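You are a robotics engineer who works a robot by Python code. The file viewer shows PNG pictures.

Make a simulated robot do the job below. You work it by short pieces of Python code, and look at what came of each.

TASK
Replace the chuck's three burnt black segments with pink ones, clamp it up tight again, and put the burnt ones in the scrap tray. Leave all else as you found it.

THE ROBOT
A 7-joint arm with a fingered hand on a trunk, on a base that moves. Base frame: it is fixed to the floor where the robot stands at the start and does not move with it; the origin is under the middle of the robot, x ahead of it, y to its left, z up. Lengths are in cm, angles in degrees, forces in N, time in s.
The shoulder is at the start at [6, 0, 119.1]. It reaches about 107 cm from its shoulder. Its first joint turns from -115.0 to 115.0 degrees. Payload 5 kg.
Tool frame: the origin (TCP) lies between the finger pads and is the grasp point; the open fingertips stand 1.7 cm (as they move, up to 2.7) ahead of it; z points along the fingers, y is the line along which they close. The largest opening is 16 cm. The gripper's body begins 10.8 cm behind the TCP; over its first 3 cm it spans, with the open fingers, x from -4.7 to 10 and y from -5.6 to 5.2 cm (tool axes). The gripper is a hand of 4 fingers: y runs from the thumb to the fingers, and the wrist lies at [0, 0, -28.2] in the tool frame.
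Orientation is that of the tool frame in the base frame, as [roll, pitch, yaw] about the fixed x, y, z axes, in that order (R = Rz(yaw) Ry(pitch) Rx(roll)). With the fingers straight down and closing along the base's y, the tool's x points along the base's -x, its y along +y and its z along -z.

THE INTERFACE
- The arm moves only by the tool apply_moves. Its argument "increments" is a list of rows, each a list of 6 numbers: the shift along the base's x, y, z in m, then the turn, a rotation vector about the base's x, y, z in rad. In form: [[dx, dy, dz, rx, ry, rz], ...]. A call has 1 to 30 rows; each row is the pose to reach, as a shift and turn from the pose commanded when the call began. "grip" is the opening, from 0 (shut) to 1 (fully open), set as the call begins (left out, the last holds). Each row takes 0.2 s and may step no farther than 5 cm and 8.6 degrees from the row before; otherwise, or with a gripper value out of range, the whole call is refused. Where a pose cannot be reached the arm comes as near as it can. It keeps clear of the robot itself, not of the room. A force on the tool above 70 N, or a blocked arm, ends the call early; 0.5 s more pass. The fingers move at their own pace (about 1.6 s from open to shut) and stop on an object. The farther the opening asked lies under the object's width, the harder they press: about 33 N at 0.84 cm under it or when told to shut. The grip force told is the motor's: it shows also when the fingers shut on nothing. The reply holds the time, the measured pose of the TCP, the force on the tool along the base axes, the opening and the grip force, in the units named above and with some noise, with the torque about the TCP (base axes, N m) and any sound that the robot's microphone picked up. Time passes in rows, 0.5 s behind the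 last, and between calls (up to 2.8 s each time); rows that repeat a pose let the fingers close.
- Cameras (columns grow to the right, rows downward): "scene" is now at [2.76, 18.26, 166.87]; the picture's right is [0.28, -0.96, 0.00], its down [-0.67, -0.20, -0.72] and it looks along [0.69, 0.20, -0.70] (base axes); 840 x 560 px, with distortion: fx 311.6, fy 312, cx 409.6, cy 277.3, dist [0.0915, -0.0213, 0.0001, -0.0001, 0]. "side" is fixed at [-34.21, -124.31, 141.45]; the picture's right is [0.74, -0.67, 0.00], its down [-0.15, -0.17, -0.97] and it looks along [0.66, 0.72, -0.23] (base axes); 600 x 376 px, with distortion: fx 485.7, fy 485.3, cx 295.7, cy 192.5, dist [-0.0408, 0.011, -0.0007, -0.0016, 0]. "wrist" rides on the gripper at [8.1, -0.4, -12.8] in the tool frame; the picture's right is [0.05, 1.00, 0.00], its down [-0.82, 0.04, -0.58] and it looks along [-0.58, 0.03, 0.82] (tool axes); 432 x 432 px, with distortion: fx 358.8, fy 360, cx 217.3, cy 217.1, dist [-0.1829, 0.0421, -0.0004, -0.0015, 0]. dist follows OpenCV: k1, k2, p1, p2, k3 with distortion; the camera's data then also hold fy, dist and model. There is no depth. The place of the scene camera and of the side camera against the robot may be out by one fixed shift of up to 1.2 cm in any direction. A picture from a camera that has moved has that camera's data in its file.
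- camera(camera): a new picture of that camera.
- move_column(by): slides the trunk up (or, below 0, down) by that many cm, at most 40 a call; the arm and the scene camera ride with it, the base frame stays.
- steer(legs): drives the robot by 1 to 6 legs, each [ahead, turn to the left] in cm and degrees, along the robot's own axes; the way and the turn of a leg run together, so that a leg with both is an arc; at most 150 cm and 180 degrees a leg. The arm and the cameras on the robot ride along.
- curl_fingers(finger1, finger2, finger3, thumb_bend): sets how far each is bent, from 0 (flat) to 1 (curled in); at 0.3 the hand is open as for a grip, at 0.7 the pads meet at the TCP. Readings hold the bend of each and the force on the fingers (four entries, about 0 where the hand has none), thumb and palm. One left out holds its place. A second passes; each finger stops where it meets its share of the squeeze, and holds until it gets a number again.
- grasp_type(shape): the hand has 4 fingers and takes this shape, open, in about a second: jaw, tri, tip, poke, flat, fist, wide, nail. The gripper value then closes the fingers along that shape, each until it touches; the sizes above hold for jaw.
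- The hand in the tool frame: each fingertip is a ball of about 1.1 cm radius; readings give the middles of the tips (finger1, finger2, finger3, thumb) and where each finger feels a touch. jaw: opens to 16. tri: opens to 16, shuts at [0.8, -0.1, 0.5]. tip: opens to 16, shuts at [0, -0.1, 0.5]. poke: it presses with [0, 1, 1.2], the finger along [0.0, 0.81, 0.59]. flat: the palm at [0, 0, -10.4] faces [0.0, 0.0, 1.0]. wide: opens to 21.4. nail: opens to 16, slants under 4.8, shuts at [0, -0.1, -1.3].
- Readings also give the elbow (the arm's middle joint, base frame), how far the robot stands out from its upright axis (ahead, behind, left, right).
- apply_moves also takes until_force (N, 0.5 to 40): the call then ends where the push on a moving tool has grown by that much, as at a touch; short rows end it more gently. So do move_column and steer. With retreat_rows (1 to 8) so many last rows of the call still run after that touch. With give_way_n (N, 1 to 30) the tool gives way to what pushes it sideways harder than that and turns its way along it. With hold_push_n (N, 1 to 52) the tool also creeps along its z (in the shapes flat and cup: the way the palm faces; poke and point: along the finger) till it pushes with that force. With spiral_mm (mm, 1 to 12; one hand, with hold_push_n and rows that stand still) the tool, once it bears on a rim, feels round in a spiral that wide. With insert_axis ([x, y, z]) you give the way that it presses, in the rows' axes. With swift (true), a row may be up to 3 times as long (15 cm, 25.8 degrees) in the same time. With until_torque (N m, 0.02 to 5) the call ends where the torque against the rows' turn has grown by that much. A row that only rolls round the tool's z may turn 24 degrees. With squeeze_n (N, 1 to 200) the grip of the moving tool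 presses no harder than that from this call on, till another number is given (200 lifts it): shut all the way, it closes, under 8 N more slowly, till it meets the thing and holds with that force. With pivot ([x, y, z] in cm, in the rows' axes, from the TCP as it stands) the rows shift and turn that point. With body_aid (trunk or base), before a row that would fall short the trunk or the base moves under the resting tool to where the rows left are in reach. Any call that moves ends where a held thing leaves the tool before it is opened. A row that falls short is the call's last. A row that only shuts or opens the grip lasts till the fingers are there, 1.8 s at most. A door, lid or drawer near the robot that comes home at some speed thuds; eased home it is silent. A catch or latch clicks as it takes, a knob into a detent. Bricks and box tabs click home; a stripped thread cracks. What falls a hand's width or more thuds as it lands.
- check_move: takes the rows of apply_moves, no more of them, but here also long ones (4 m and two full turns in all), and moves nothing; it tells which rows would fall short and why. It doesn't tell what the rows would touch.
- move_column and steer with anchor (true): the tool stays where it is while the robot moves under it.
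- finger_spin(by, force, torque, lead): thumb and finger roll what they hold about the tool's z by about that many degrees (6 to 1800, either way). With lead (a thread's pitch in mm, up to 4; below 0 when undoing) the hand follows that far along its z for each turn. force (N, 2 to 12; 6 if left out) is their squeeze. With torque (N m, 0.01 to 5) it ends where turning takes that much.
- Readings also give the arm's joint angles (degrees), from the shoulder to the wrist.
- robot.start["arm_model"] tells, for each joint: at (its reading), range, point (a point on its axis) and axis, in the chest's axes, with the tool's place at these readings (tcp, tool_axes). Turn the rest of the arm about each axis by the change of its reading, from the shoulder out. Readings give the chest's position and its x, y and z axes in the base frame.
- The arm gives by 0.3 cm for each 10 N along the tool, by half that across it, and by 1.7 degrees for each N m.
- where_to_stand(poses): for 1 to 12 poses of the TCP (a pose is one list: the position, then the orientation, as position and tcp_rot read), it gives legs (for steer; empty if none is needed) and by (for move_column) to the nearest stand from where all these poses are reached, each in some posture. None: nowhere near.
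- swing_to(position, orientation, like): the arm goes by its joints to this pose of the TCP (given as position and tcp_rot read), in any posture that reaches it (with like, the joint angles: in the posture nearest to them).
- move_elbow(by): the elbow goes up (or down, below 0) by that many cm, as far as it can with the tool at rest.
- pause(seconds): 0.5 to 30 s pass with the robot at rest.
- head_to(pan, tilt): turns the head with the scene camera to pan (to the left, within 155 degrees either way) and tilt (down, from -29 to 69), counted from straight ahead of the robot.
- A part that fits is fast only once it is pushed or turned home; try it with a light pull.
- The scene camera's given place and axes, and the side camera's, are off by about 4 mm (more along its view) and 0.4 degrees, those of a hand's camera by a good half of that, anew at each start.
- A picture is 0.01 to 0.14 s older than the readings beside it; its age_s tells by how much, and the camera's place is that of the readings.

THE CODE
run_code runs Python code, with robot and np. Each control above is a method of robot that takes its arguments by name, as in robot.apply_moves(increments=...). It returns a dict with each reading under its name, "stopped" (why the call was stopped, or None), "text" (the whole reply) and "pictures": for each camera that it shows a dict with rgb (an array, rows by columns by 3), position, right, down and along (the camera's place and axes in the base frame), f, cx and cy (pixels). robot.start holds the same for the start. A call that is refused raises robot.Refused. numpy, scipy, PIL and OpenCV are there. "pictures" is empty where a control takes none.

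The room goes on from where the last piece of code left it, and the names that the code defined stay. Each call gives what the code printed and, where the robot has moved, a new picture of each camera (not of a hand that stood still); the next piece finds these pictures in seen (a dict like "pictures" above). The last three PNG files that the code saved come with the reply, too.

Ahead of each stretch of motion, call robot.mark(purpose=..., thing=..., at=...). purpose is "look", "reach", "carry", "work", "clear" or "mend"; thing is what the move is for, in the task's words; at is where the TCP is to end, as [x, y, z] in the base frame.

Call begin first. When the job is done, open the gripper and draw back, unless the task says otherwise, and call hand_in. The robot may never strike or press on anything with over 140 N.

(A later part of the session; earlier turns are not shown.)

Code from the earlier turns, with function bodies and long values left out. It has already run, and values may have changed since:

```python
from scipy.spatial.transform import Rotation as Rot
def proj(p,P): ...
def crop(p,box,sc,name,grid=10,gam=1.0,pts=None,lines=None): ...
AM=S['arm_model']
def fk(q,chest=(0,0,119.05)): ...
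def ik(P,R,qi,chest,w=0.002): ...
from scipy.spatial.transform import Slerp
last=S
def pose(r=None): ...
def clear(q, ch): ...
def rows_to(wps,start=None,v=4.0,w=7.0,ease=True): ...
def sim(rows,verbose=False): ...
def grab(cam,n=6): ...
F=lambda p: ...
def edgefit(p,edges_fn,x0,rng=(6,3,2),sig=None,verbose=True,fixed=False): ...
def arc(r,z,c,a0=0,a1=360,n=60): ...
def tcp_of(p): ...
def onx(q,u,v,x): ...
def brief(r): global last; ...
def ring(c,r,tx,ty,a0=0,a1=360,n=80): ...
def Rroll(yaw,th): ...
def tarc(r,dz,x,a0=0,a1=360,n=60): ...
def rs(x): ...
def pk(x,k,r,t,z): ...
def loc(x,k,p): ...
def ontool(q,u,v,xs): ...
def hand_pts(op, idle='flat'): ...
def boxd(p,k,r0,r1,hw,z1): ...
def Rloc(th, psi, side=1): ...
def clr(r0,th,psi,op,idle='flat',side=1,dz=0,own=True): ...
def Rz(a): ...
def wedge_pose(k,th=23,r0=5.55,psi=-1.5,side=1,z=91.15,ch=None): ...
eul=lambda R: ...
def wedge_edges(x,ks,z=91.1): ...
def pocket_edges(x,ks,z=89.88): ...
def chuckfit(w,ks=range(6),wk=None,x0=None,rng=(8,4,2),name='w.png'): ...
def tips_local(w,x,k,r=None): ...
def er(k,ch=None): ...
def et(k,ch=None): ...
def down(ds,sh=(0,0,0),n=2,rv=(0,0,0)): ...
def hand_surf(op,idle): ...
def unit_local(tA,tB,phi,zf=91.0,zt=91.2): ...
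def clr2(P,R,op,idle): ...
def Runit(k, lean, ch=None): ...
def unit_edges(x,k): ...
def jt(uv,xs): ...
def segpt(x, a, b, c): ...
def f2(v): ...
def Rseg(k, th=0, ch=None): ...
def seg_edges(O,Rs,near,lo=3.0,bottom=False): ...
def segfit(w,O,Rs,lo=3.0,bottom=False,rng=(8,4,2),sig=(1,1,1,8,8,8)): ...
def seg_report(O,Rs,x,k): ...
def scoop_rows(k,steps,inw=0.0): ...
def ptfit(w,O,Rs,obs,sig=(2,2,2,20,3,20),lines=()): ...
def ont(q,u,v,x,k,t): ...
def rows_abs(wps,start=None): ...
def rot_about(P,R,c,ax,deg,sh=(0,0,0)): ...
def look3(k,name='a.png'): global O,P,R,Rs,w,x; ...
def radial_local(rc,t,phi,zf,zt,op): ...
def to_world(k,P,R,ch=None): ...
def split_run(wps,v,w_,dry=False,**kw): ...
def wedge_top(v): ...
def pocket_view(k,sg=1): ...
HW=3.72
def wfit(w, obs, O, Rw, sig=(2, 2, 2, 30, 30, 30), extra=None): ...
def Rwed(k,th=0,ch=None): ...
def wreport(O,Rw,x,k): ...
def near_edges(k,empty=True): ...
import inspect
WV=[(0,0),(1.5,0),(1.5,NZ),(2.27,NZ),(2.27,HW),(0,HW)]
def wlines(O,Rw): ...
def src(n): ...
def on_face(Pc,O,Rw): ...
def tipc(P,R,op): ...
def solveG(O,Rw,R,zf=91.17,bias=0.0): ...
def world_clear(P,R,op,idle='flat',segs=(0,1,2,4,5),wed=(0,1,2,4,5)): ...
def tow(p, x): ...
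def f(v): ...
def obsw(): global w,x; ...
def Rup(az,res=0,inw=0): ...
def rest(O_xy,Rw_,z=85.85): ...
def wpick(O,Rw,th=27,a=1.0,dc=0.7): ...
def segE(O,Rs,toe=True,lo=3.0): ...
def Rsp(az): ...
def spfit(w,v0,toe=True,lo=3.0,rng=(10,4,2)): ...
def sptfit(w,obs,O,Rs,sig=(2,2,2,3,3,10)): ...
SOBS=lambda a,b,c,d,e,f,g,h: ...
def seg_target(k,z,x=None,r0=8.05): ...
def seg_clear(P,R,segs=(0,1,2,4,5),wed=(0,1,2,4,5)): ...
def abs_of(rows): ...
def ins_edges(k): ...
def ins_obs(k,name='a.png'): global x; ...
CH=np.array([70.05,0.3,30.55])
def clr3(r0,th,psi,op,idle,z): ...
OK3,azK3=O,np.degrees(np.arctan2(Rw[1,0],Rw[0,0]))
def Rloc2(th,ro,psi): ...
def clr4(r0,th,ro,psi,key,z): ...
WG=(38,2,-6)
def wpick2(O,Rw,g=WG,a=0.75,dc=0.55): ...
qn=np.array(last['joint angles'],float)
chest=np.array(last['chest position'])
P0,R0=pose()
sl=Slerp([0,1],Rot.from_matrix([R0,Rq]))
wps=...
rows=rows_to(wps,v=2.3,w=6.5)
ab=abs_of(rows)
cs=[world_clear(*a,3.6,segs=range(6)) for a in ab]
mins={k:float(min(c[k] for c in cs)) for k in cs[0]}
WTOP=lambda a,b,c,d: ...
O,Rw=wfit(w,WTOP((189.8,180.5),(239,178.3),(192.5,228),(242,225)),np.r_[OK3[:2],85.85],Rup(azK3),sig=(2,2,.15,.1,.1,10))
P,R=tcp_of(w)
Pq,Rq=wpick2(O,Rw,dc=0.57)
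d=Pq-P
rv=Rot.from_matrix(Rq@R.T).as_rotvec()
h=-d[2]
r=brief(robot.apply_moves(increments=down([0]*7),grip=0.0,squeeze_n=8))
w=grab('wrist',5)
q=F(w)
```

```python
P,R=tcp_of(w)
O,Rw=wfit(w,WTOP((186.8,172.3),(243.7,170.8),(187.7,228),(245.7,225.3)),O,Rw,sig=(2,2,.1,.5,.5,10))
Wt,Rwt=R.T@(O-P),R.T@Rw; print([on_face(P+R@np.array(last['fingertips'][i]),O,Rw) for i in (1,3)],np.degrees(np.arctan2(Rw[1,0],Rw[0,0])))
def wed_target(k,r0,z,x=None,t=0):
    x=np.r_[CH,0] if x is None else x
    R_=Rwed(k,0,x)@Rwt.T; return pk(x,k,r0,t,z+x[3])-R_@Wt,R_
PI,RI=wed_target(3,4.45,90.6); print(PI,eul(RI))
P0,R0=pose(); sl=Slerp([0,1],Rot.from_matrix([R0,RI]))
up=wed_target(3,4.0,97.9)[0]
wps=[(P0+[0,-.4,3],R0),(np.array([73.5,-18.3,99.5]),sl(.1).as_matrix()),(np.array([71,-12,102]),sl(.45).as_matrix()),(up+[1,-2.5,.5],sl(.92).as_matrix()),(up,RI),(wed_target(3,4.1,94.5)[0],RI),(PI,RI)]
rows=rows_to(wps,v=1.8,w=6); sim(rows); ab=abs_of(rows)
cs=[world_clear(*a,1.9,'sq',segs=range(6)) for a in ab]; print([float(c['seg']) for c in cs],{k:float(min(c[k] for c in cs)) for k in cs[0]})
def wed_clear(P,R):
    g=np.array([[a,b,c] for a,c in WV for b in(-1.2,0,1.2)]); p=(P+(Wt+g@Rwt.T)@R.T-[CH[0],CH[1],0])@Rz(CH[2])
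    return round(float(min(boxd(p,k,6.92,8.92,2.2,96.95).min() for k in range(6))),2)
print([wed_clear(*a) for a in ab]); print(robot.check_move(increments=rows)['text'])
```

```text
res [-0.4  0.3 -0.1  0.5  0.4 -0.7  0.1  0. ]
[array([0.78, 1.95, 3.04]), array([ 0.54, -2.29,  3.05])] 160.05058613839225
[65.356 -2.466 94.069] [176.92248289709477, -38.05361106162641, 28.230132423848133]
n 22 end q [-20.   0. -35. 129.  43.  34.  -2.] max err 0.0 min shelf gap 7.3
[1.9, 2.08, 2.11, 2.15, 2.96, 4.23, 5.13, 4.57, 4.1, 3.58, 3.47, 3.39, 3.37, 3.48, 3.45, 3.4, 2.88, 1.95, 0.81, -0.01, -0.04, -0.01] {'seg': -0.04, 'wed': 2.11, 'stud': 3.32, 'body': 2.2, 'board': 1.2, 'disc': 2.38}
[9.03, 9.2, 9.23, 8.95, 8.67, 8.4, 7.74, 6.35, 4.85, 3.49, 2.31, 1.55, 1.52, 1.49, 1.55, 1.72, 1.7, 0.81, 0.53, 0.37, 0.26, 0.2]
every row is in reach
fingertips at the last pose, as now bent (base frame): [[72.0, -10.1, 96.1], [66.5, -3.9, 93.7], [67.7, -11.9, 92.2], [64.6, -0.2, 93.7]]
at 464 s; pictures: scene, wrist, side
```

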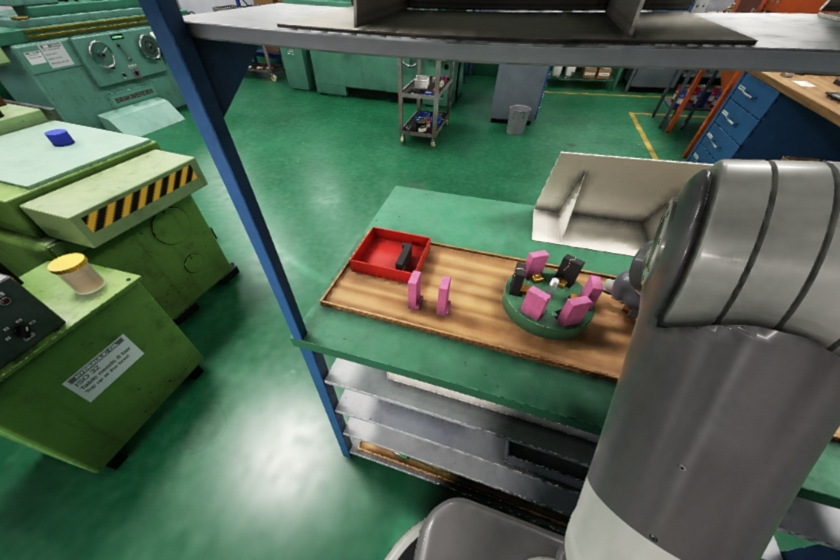

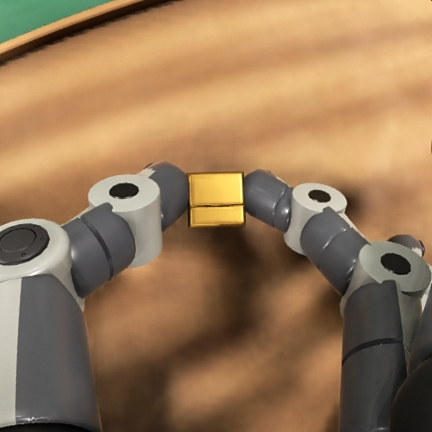

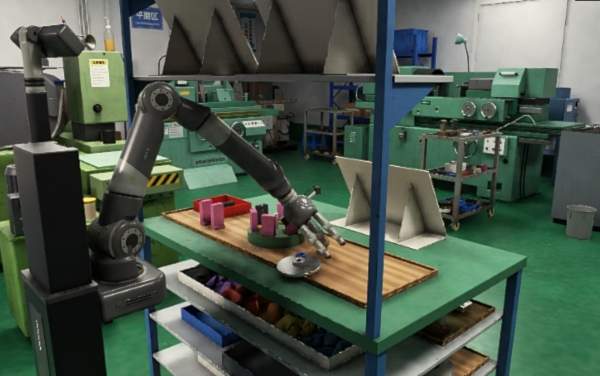

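```python
robot.mark(purpose='carry',thing='brass wedge into its slot at the near segment',at=[float(PI[0]),float(PI[1]),92.2])
rows=rows_to(wps[:-1]+[(wed_target(3,4.15,93.2)[0],RI)],v=1.8,w=6)
r=brief(robot.apply_moves(increments=rows+[rows[-1]])); print(r['joint angles'],r['fingertips'])
w=grab('wrist',5); q=F(w)
def in_edges(k):
    def fn(x):
        z=89.88+x[3]; ks=[(k+j)%6 for j in (2,3,4)]
        return wedge_edges(x,ks,91.1+x[3])+pocket_edges(x,ks,z)+[arc(0.8,95.4+x[3],x,0,360,20)]
    return fn
x=edgefit(w,in_edges(3),np.r_[CH,-.05],rng=(10,5,2),sig=[1,1,1,.15])
P,R=tcp_of(w); O,Rw=P+R@Wt,R@Rwt; wreport(O,Rw,x,3)
slot=lambda x,k:[pk(x,k,r_,t_,89.85+x[3]) for r_,t_ in((6.15,-1.3),(4.55,-1.3),(4.55,1.3),(6.15,1.3))]
crop(w,(0,0,432,432),2,'a.png',grid=20,gam=.8,lines=[proj(q,np.array(e)) for e in in_edges(3)(x)+[slot(x,3)]])
crop(w,(150,130,290,290),6,'b.png',grid=10,gam=.7,lines=[proj(q,np.array(e)) for e in wlines(O,Rw)[:2]+[slot(x,3)]])
crop(grab('side',8),(245,185,315,255),11,'c.png',grid=10,gam=.8)
```

```text
None [65.56, -2.23, 96.81] [177.3, -38.1, 27.9] F [1.0, -0.2, -1.6] T [0.01, 0.02, 0.01] open 1.91 [0.1, 7.2, 0.0, 0.1, 7.3] [-0.03, 1.91, 0.62] [0.03, -2.33, 0.43] idle 9.36 9.42 ['touch: [-, [0.03, 1.13, 0.72], -, [-0.01, -1.21, 0.49]]']
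[-20.0, -2.1, -33.6, 126.6, 34.9, 35.8, 6.3] [[2.94, 9.36, 0.59], [-0.03, 1.91, 0.62], [-3.0, 9.42, 0.55], [0.03, -2.33, 0.43]]
edgefit [70.053  0.186 30.534 -0.044] n 233 / 259 med 0.51
foot in [ 4.03 -0.38 93.26] foot out [ 5.53 -0.38 93.26] top in [ 4.04 -0.36 96.98] top out [ 6.31 -0.37 96.98] tilt 0.0 side 0.3 yaw -0.1
at 469 s; pictures: scene, wrist, side, a.png, b.png, c.png
```

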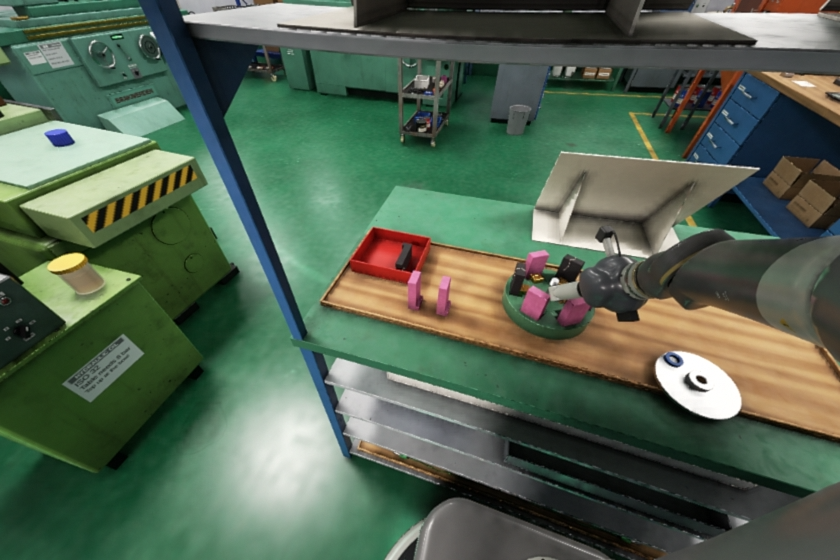

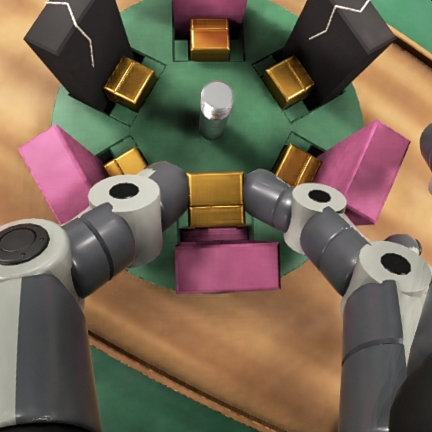

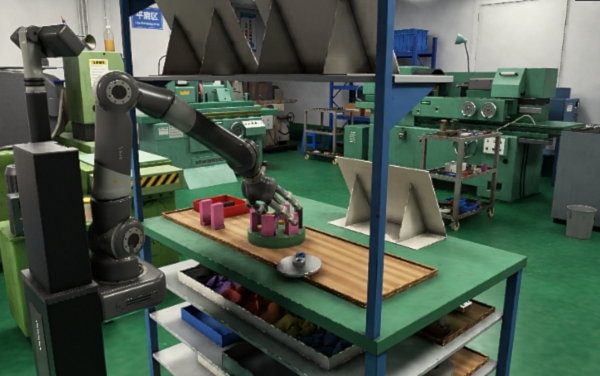

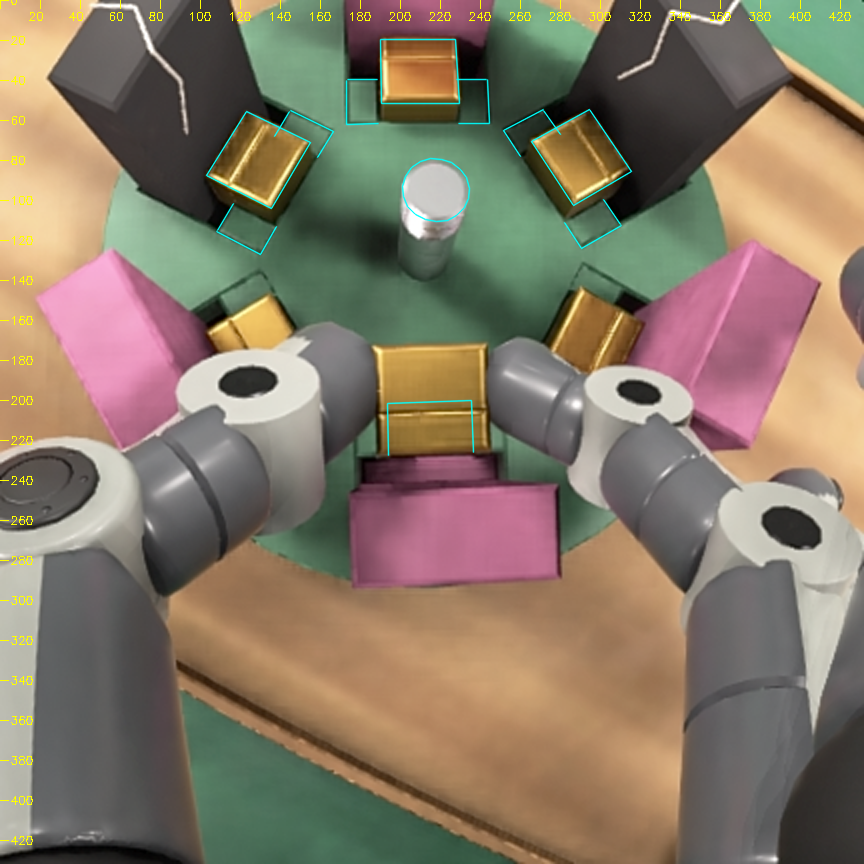

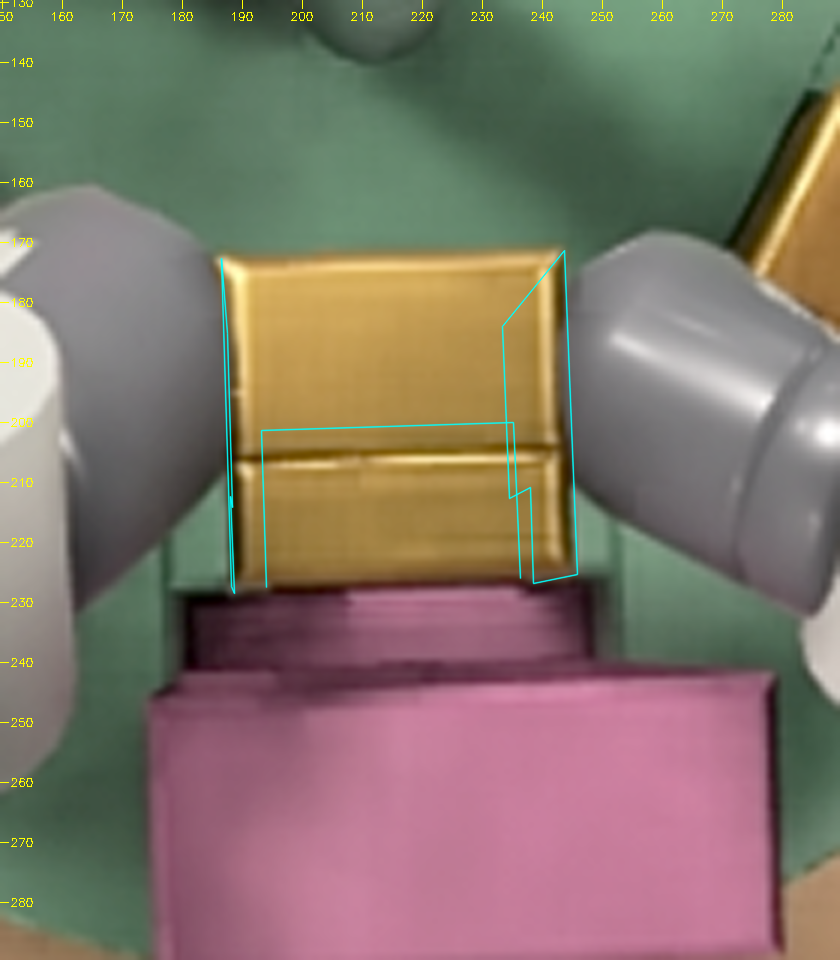

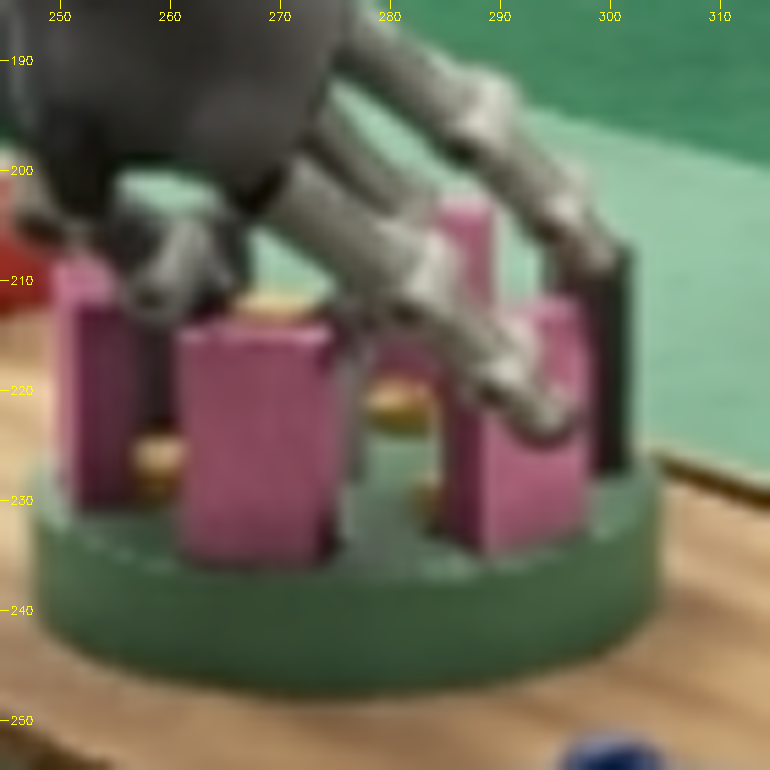

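```python
sh=0.60*er(3)+0.38*et(3)
r=brief(robot.apply_moves(increments=down([0.2,0.6,1.2,1.8,2.3,2.7,2.95],sh,4)))
def in_obs(k):
    global w,x
    w=grab('wrist',4); q=F(w)
    x=edgefit(w,in_edges(k),np.r_[CH,-.05],rng=(10,5,2),sig=[1,1,1,.15])
    P,R=tcp_of(w); O,Rw=P+R@Wt,R@Rwt; wreport(O,Rw,x,k)
    crop(w,(60,60,380,330),3,'b.png',grid=20,gam=.7,lines=[proj(q,np.array(e)) for e in wlines(O,Rw)[:2]+[slot(x,k)]+in_edges(k)(x)])
    return loc(x,k,O-[0,0,x[3]])
L=in_obs(3)
sh=(4.63-L[0])*er(3)+(0-L[1])*et(3); print(sh)
if np.linalg.norm(sh)<0.3 and np.linalg.norm(last['ft_force'][:2])<2.5:
    r=brief(robot.apply_moves(increments=down([0.05,0.2,0.35,0.5,0.7,0.95,1.2,1.45,1.65,1.85,2.05],sh,1),until_force=4))
    L=in_obs(3)
```

```text
None [65.32, -2.91, 93.68] [177.4, -38.0, 27.8] F [-0.1, 1.5, -1.6] T [-0.01, -0.07, 0.02] open 1.91 [0.1, 7.0, 0.1, 0.1, 7.8] [-0.03, 1.91, 0.62] [0.03, -2.33, 0.43] idle 9.36 9.42 ['touch: [-, [0.06, 1.1, 0.53], -, [-0.05, -1.33, 0.51]]']
edgefit [69.983  0.289 30.605 -0.031] n 211 / 259 med 0.48
foot in [ 4.64  0.05 90.37] foot out [ 6.14  0.04 90.37] top in [ 4.64  0.07 94.09] top out [ 6.91  0.06 94.09] tilt -0.0 side 0.3 yaw -0.3
[-0.017  0.048 -0.   ]
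stopped in row 11: the force on the tool changed by as much as was asked; the commanded pose now lies on the row's line, as far along as the tool got [65.28, -2.81, 91.84] [177.4, -38.2, 27.7] F [0.0, 0.1, -0.1] T [0.03, -0.01, -0.03] open 1.92 [0.2, 7.7, 0.0, 0.0, 9.7] [-0.03, 1.91, 0.62] [0.03, -2.33, 0.43] idle 9.47 9.42 ['touch: [[3.3, 7.18, -3.16], [0.04, 1.16, 0.57], -, [-0.05, -1.49, 0.81]]']
edgefit [70.054  0.246 30.699 -0.131] n 169 / 259 med 0.52
foot in [ 4.72 -0.04 88.42] foot out [ 6.22 -0.05 88.41] top in [ 4.73 -0.01 92.14] top out [ 7.   -0.02 92.13] tilt 0.1 side 0.5 yaw -0.3
at 474 s; pictures: scene, wrist, side, b.png
```

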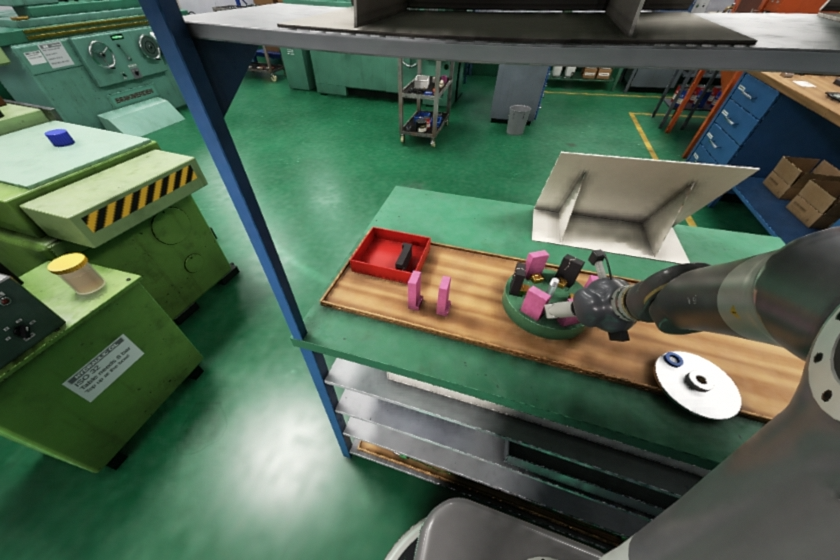

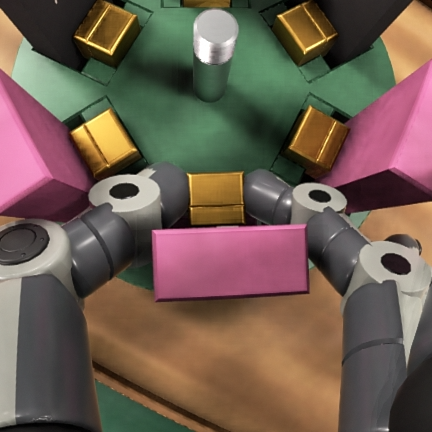

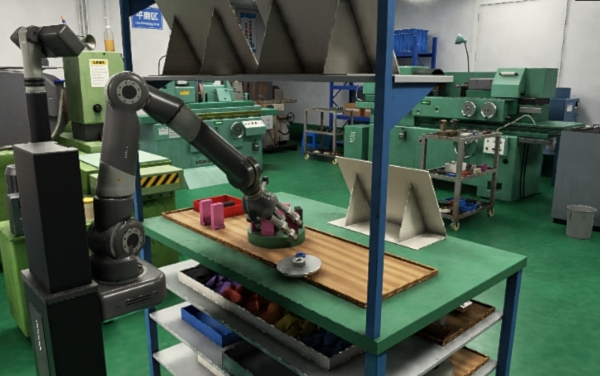

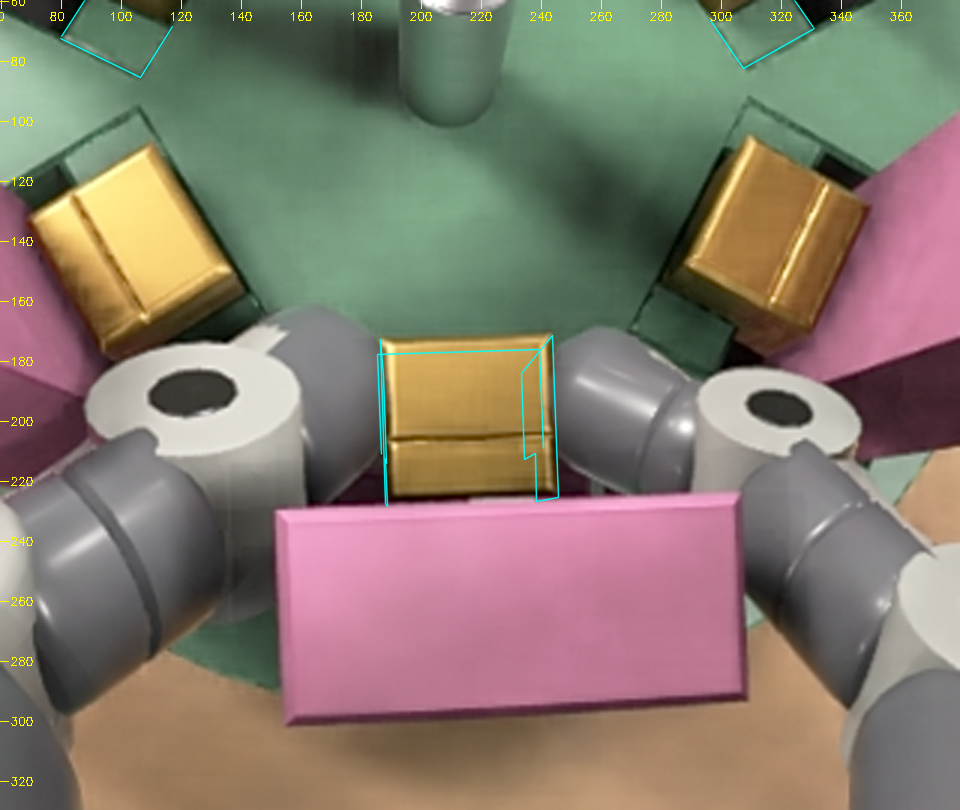

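```python
P0,R0=pose()
robot.mark(purpose='clear',thing='brass wedge in its slot at the near segment',at=[float(P0[0]),float(P0[1]),96.5])
r=brief(robot.apply_moves(increments=down([-0.08,-0.08,-0.08,-0.08,-0.3,-1.0,-2.2,-3.6,-4.6]),grip=0.185)); print(r['text'][-300:])
w=grab('wrist',5); q=F(w)
x=edgefit(w,in_edges(3),np.r_[CH,-.05],rng=(10,5,2),sig=[1,1,1,.15])
crop(w,(60,40,380,310),3,'b.png',grid=20,gam=.7,lines=[proj(q,np.array(e)) for e in wedge_edges(x,[3],91.1+x[3])])
crop(grab('scene',10),(500,245,620,345),8,'s.png',gam=.8)
```

```text
None [65.2, -2.69, 96.35] [177.4, -38.1, 27.8] F [-0.7, -0.4, 0.4] T [-0.01, 0.01, 0.0] open 3.1 [0.1, 0.0, 0.0, 0.1, 0.0] [0.03, 2.54, 0.67] [0.03, -2.89, 0.34] idle 12.4 12.2 []
out the tool's z of: [160.0, -210.0]
trunk travel left (down, up): [-60.2, 38.8]
robot x, y, heading: [7.48, -0.03, 0.1]
stands out: [66.2, 30.2, 34.5, 34.5]
chest position: [7.38, 0.09, 99.32]
chest axes: [[1.0, -0.0002, -0.0001], [0.0002, 1.0, 0.0], [0.0001, 0.0, 1.0]]
head pan, tilt: [16.6, 44.3]
edgefit [70.052  0.227 30.605 -0.07 ] n 233 / 259 med 0.51
at 477 s; pictures: scene, wrist, side, b.png, s.png
```

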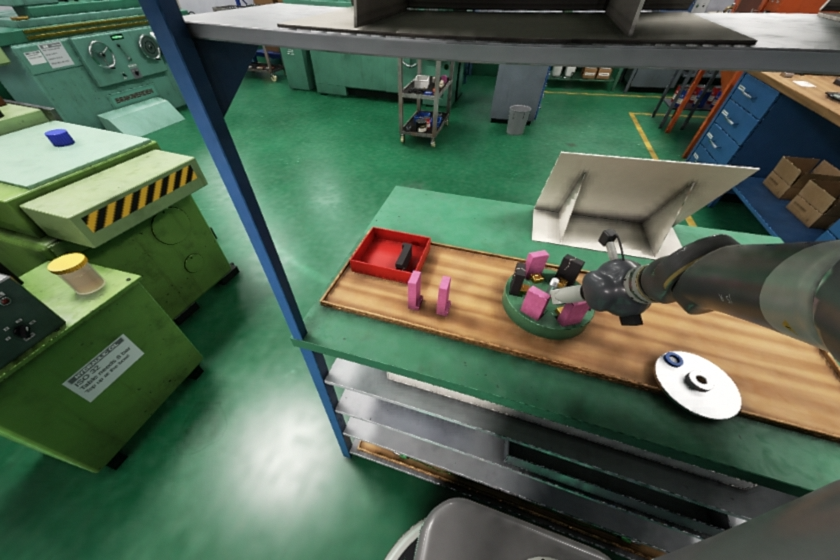

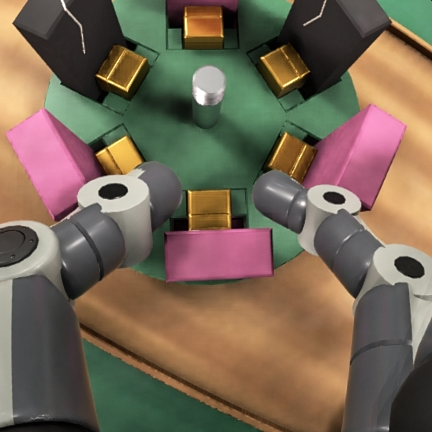

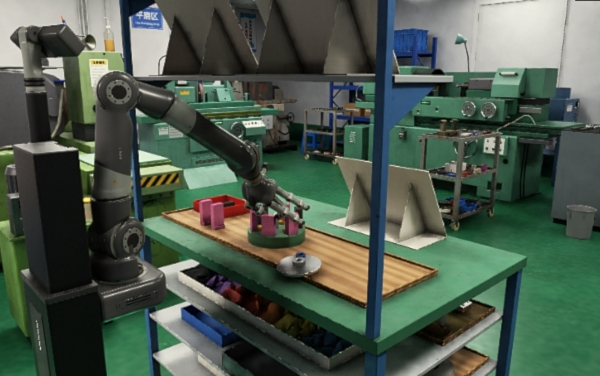

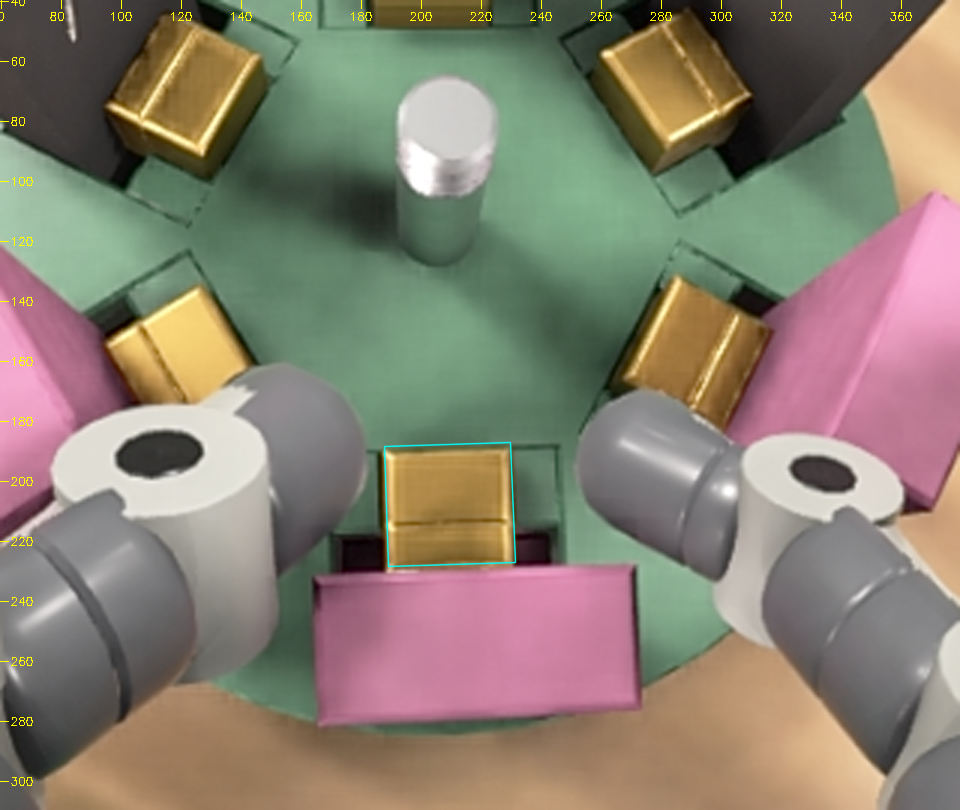

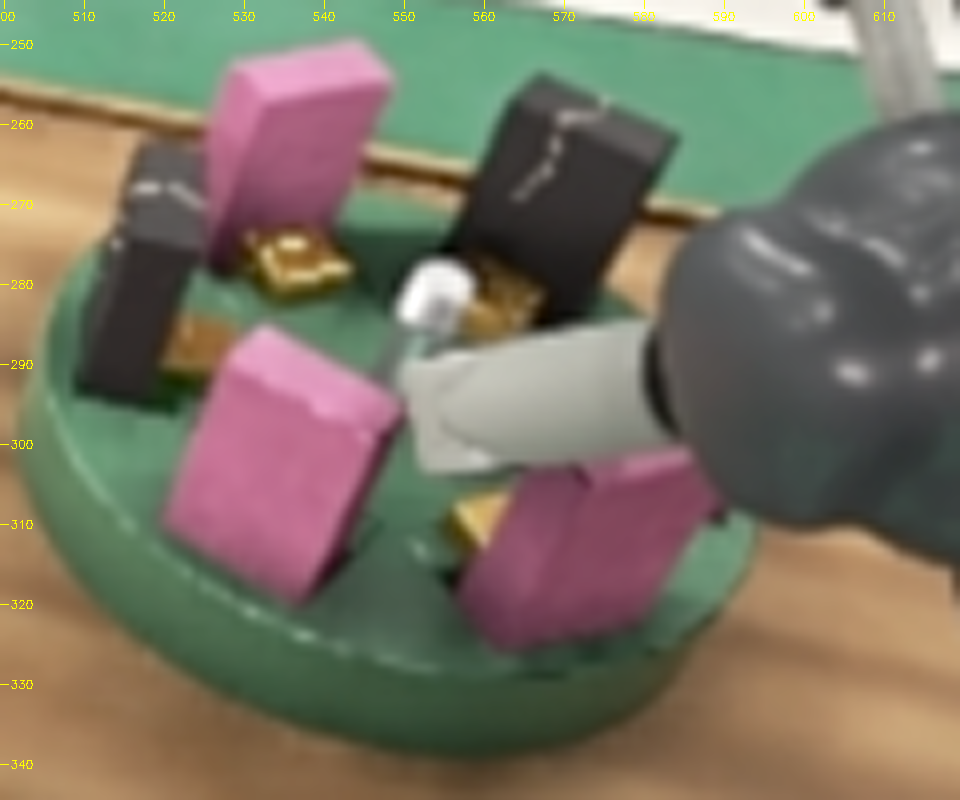

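```python
CH=np.array([70.04,0.25,30.6])
def jaw_pts(y1,y2,y3,yt):
    out=[]
    for y,x_,l in((y2,0,0),(y1,3,2),(y3,-3,3)):
        H=hand_surf(2*(y-1.1),None); H=H[H[:,4]==0].copy(); H[:,0]+=x_; H[:,4]=l; out.append(H)
    H=hand_surf(2*(-yt-1.28),None); out.append(H[H[:,4]==1]); return np.vstack(out)
def jaw_clear(P,R,ys,k,segs=range(6),wed=range(6)):
    H=jaw_pts(*ys); p=(H[:,:3]@R.T+P-[CH[0],CH[1],0])@Rz(CH[2]); rad=H[:,3]; o={}
    sg=np.min([boxd(p,j,6.92,8.92,2.2,96.95) for j in segs if j!=k],0)-rad; ow=boxd(p,k,6.92,8.92,2.2,96.95)-rad
    wd=np.min([boxd(p,j,4.6,6.87,1.2,91.08) for j in wed if j!=k],0)-rad; ww=boxd(p,k,4.6,6.87,1.2,91.08)-rad
    d=np.c_[np.hypot(p[:,0],p[:,1])-.8,p[:,2]-95.4]; st=np.linalg.norm(np.maximum(d,0),axis=1)+np.minimum(d.max(1),0)-rad
    d=np.c_[np.hypot(p[:,0],p[:,1])-10.15,p[:,2]-89.88]; bd=np.linalg.norm(np.maximum(d,0),axis=1)+np.minimum(d.max(1),0)-rad
    for nm,v in(('nb',sg),('own',ow),('nbw',wd),('ownw',ww),('stud',st),('body',bd)): o[nm]=[round(float(v[H[:,4]==l].min()),2) for l in(0,1,2)]
    return o
def unit_pose(k,x=None,ro=-4,rf=3.65,zf=91.65,yf=4.3):
    x=np.r_[CH,0] if x is None else x
    R=Rroll(x[2]+60*k-90,ro); return pk(x,k,rf,0,zf+x[3])-R@[0,yf,0.62],R
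PU,RU=unit_pose(1); print(PU,eul(RU))
print('open (finger2, thumb, finger1)',jaw_clear(PU,RU,(2.8,4.3,2.8,-2.7),1)); print('shut',jaw_clear(PU,RU,(1.7,4.1,1.7,-1.9),1))
qn=np.array(last['joint angles'],float); chest=np.array(last['chest position'])
for k in (1,5):
    Pk,Rk=unit_pose(k)
    for q0 in ([-20,20,-15,95,-20,80,80],[10,25,10,90,10,80,165],[0,25,0,90,0,80,-165]):
        q,e=ik(Pk,Rk,np.array(q0,float),chest); print(k,q.round(0),round(e,2))
```

```text
[69.956  8.232 91.969] [176.0, 0.0, 0.5999999999999881]
open (finger2, thumb, finger1) {'nb': [4.08, 5.98, 0.81], 'own': [2.17, 0.51, 0.84], 'nbw': [2.35, 6.81, 0.65], 'ownw': [0.02, 2.57, 0.76], 'stud': [0.28, 8.63, 2.35], 'body': [0.69, 0.36, 0.59]}
shut {'nb': [4.02, 5.42, 0.74], 'own': [1.97, -0.29, -0.05], 'nbw': [2.37, 6.12, 1.3], 'ownw': [-0.16, 1.78, 0.75], 'stud': [0.4, 7.83, 2.5], 'body': [0.68, 0.34, 0.51]}
1 [ -77.  111. -103.   87.   17.  164.  172.] 14.67
1 [-29.  95. -48. 137.  66. 164. 172.] 43.81
1 [-64.  92. -64.  63.  47. 122.   1.] 0.0
5 [-27.  57.   8.  48. -20.  98.  42.] 0.0
5 [  3.  62.  33.  43.  10.  98. 127.] 0.0
5 [  37.   83.  111.   48.  -70.  114. -172.] 1.61
at 477 s; pictures: none, as the robot has not moved
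```

```python
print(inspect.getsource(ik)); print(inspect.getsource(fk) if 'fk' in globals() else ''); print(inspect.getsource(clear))
print(qn,chest,ik(*pose(),qn,chest))
```

```text
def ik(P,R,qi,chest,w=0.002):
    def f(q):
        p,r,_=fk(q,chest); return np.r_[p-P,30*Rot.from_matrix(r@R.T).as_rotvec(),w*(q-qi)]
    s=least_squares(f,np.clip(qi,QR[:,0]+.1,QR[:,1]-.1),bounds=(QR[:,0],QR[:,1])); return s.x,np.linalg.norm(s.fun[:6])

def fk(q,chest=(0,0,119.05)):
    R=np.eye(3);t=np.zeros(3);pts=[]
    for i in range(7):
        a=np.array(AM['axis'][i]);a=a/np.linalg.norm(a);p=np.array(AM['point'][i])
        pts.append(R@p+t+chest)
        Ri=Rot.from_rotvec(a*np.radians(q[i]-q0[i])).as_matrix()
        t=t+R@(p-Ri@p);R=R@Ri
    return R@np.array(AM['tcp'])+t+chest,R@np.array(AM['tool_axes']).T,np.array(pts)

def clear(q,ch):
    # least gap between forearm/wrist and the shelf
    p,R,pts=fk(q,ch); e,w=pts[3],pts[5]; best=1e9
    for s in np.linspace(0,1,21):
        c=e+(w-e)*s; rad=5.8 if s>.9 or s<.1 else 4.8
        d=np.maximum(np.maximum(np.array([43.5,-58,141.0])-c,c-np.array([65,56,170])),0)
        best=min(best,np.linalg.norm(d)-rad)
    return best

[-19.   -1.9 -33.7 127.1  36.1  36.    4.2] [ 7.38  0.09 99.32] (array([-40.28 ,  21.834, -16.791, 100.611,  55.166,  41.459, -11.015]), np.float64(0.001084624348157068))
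at 477 s; pictures: none, as the robot has not moved
```

```python
q0=np.array(AM['at'],float); print(ik(*pose(),qn,chest))
for k in (1,5):
    Pk,Rk=unit_pose(k)
    for qs_ in ([-20,20,-15,95,-20,80,80],[10,25,10,90,10,80,165],[0,25,0,90,0,80,-165]):
        qq,e=ik(Pk,Rk,np.array(qs_,float),chest); print(k,qq.round(0),round(e,2),round(clear(qq,chest),1))
P0,R0=pose(); sl=Slerp([0,1],Rot.from_matrix([R0,RU]))
wps=[(P0+[0,0,3.0],sl(.1).as_matrix()),(np.array([67,1.5,101.3]),sl(.6).as_matrix()),(PU+[0,0,8.3],RU)]
rows=rows_to(wps,v=2.2,w=6.5); sim(rows); ab=abs_of(rows)
print([float(world_clear(*a,3.1,segs=range(6))['seg']) for a in ab]); print(robot.check_move(increments=rows)['text'])
```

```text
(array([-19.012,  -1.923, -33.691, 127.09 ,  36.037,  36.149,   4.162]), np.float64(2.8316268113433995e-06))
1 [-20.  26. -13.  89. -20.  78.  75.] 0.0 6.7
1 [  3.  26.  18.  89. -35.  79.  85.] 0.0 6.3
1 [ -25.   14.  -16.  133.  -90.    0. -172.] 20.77 12.2
5 [-17.  42. -37.  69.  -4.  96. 162.] 0.0 9.5
5 [ -4.  38. -14.  69. -17.  93. 172.] 0.0 8.2
5 [  22.   40.   30.   69.  -45.   94. -172.] 0.0 9.1
n 11 end q [-28.  24. -24.  81. -22.  92.  66.] max err 0.0 min shelf gap 3.4
[0.32, 0.75, 1.72, 2.2, 2.58, 2.98, 2.92, 2.18, 1.86, 1.87, 2.08]
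every row is in reach
fingertips at the last pose, as now bent (base frame): [[73.2, -4.0, 102.4], [70.0, 5.6, 99.8], [67.2, -4.0, 102.4], [70.0, 10.9, 99.6]]
at 477 s; pictures: scene, wrist, side
```

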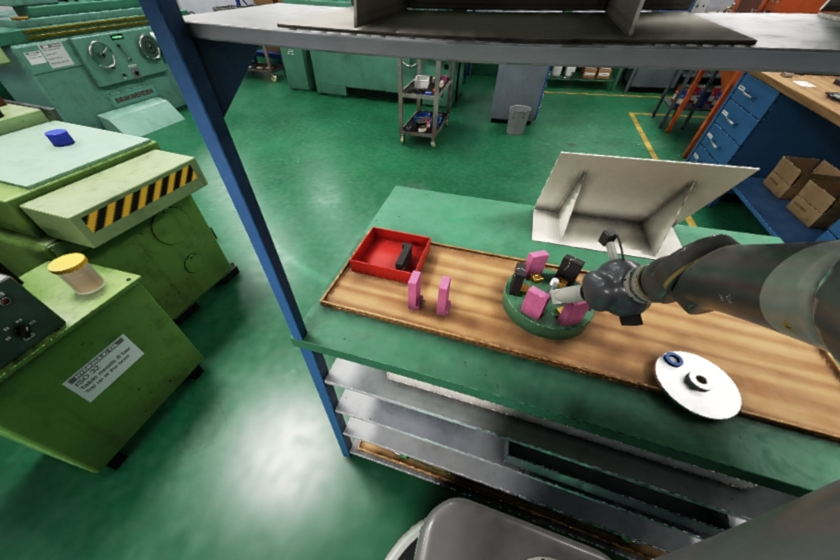

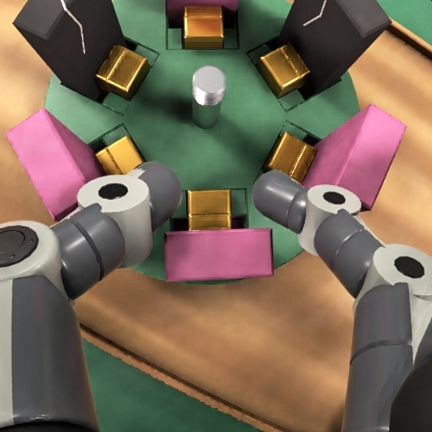

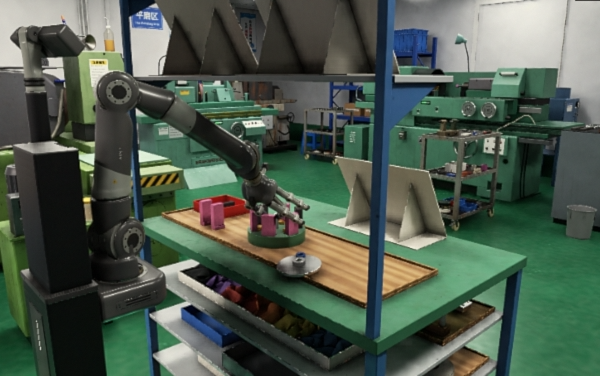

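```python
robot.mark(purpose='reach',thing='left burnt segment with its wedge',at=[float(a) for a in PU])
P0,R0=pose(); sl=Slerp([0,1],Rot.from_matrix([R0,RU]))
wps=[(P0+[0,0,2.4],R0),(np.array([66.5,0.5,101.0]),sl(.55).as_matrix()),(PU+[0,0,8.3],RU)]
rows=rows_to(wps,v=2.2,w=6.5)
r=brief(robot.apply_moves(increments=rows,grip=0.2))
r=brief(robot.grasp_type(shape='jaw'))
r=brief(robot.apply_moves(increments=down([0,0.1,0.2,0.4,0.6,0.8,0.9]),grip=0.4)); print(r['bend'],r['fingertips'],r['joint angles'])
w=grab('wrist',5); q=F(w)
def side_edges(k):
    def fn(x):
        z=89.88+x[3]; ks=[(k-1)%6,(k-2)%6]
        return wedge_edges(x,ks,91.1+x[3])+pocket_edges(x,ks,z)+[arc(10.15,z,x,x[2]+60*k-48,x[2]+60*k-12,15),arc(0.8,95.4+x[3],x,0,360,20)]
    return fn
x=edgefit(w,side_edges(1),np.r_[CH,-.05],rng=(10,5,2),sig=[1,1,1,.15]); tips_local(w,x,1)
crop(w,(0,0,432,432),2,'a.png',grid=20,gam=.8,lines=[proj(q,np.array(e)) for e in side_edges(1)(x)+wedge_edges(x,[1],91.1+x[3])])
```

```text
None [70.03, 8.27, 100.24] [175.6, 0.0, 0.9] F [0.0, 0.6, -0.3] T [-0.02, -0.01, 0.01] open 3.23 [0.1, 0.1, 0.0, 0.0, 0.0] [0.0, 2.58, 0.61] [0.03, -2.89, 0.34] idle 12.32 12.44 []
None [70.01, 8.26, 100.26] [175.6, 0.0, 0.9] F [-0.4, 0.6, -0.1] T [-0.01, -0.02, 0.03] open 15.96 [0.1, 0.0, 0.0, 0.0, 0.0] [0.11, 8.77, 0.67] [0.03, -8.89, 0.52] idle 9.15 9.12 []
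None [70.06, 8.21, 99.53] [175.6, 0.0, 0.9] F [-0.1, 0.4, 0.1] T [0.0, 0.02, 0.0] open 6.41 [0.0, 0.0, 0.1, 0.0, 0.1] [0.03, 4.19, 0.69] [0.0, -4.45, 0.32] idle 4.17 4.19 []
[0.54, 0.54, 0.54, 0.54] [[2.95, 4.17, 0.6], [0.03, 4.19, 0.69], [-3.05, 4.19, 0.6], [0.0, -4.45, 0.32]] [-25.8, 23.6, -21.3, 82.1, -22.8, 91.0, 67.2]
edgefit [69.874  0.295 30.676  0.011] n 117 / 193 med 0.51
finger [ 3.88 -0.01 99.03]  thumb [12.52  0.04 98.75]  tcp [69.75  8.4  99.41] [175.7   0.1   0.8]
at 484 s; pictures: scene, wrist, side, a.png
```

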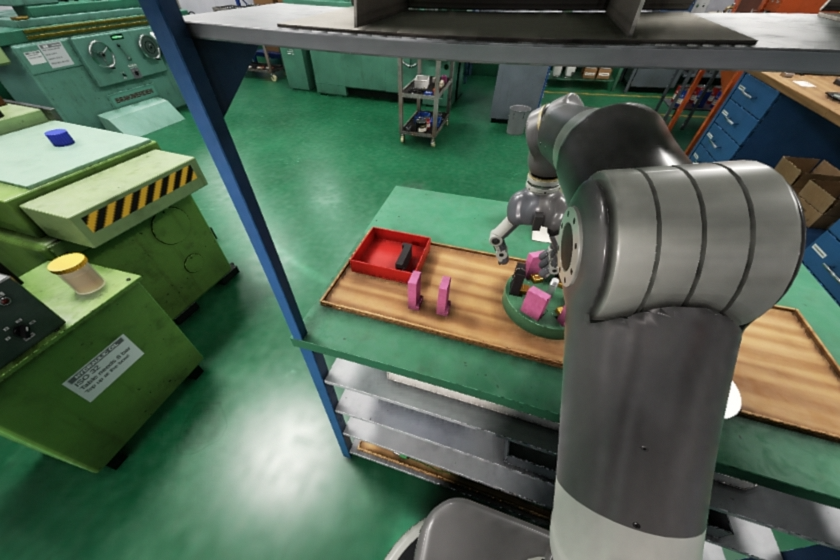

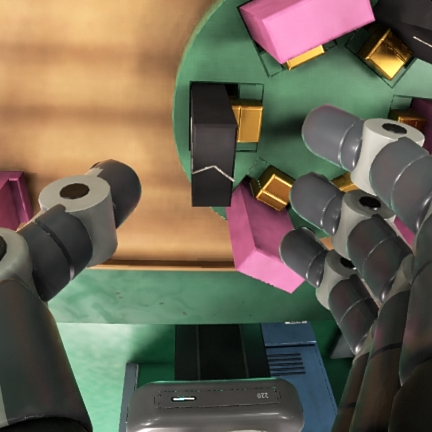

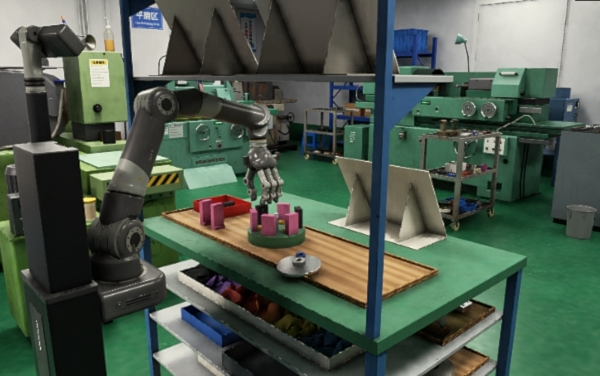

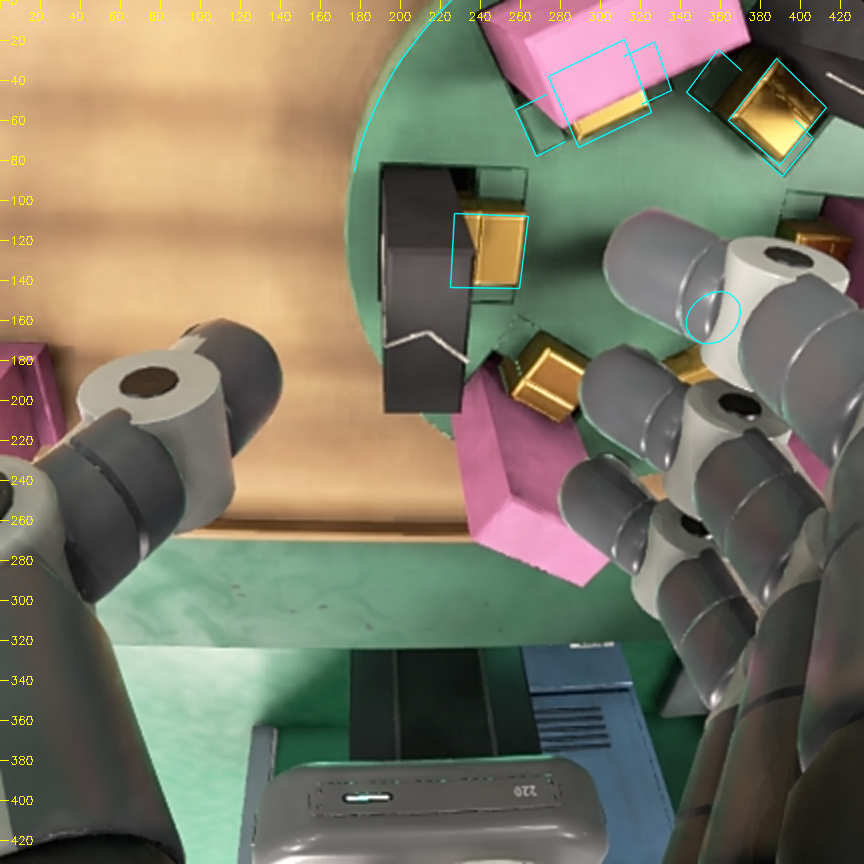

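```python
def own_edges(k,seg=True):
    def fn(x):
        z=89.88+x[3]; a=x[2]+60*k
        c=[pk(x,k,r_,t_,91.1+x[3]) for r_,t_ in((6.6,-1.2),(4.6,-1.2),(4.6,1.2),(6.6,1.2))]
        E=[(c[i],c[i+1]) for i in range(3)]+pocket_edges(x,[k],z)+[arc(10.15,z,x,a-48,a+15,25),(pk(x,k,6.2,-2.33,z),pk(x,k,9.25,-2.33,z))]
        return E+wedge_edges(x,[(k-2)%6,(k+1)%6],91.1+x[3])
    return fn
x=edgefit(w,own_edges(1),np.r_[CH,-.05],rng=(8,4,2),sig=[1,1,1,.15]); tips_local(w,x,1)
P,R=tcp_of(w); PU,RU=unit_pose(1,x,yf=4.2); d=PU-P; print(d.round(2),np.degrees(Rot.from_matrix(RU@R.T).as_rotvec()).round(1))
r=brief(robot.curl_fingers(finger1=0.61,finger3=0.61,thumb_bend=0.628)); print(r['bend'],r['fingertips'])
h=-d[2]-1.5
r=brief(robot.apply_moves(increments=down([0.3,1.1,2.3,3.6,h-1.1,h-.3,h,h],np.r_[d[:2],0],2))); print(r['bend'],r['fingertips'])
w=grab('wrist',5); q=F(w); x=edgefit(w,own_edges(1),x,rng=(8,4,2),sig=[1,1,1,.15]); tips_local(w,x,1)
crop(w,(100,20,400,300),3,'a.png',grid=20,gam=.8,lines=[proj(q,np.array(e)) for e in own_edges(1)(x)])
```

```text
edgefit [69.896  0.283 30.384 -0.066] n 149 / 168 med 0.45
finger [ 3.89  0.03 99.11]  thumb [12.53  0.13 98.82]  tcp [69.75  8.4  99.41] [175.7   0.1   0.8]
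[ 0.1  -0.23 -7.5 ] [ 0.3 -0.1 -0.4]
None [70.07, 8.2, 99.55] [175.6, -0.1, 0.9] F [-0.02, -0.07, 0.27] T [0.04, 0.0, 0.0] open 5.5 [0.1, 0.0, 0.1, 0.0, 0.0] [0.03, 4.19, 0.69] [0.0, -2.88, 0.4] idle 3.3 3.29 []
[0.59, 0.54, 0.59, 0.62] [[2.99, 3.3, 0.66], [0.03, 4.19, 0.69], [-2.99, 3.29, 0.56], [0.0, -2.88, 0.4]]
None [70.08, 7.94, 93.37] [175.6, 0.0, 0.9] F [0.1, 0.4, 1.0] T [-0.01, 0.03, 0.01] open 4.99 [0.1, 0.1, 0.2, 0.0, 0.0] [0.03, 4.19, 0.69] [0.0, -2.88, 0.4] idle 2.87 2.85 []
[0.61, 0.54, 0.61, 0.62] [[2.99, 2.87, 0.6], [0.03, 4.19, 0.69], [-3.07, 2.85, 0.57], [0.0, -2.88, 0.4]]
edgefit [69.843  0.246 30.034 -0.151] n 94 / 168 med 0.41
finger [ 3.59 -0.21 93.11]  thumb [10.66 -0.07 92.87]  tcp [69.96  8.07 93.34] [175.7   0.3   0.9]
at 487 s; pictures: scene, wrist, side, a.png
```

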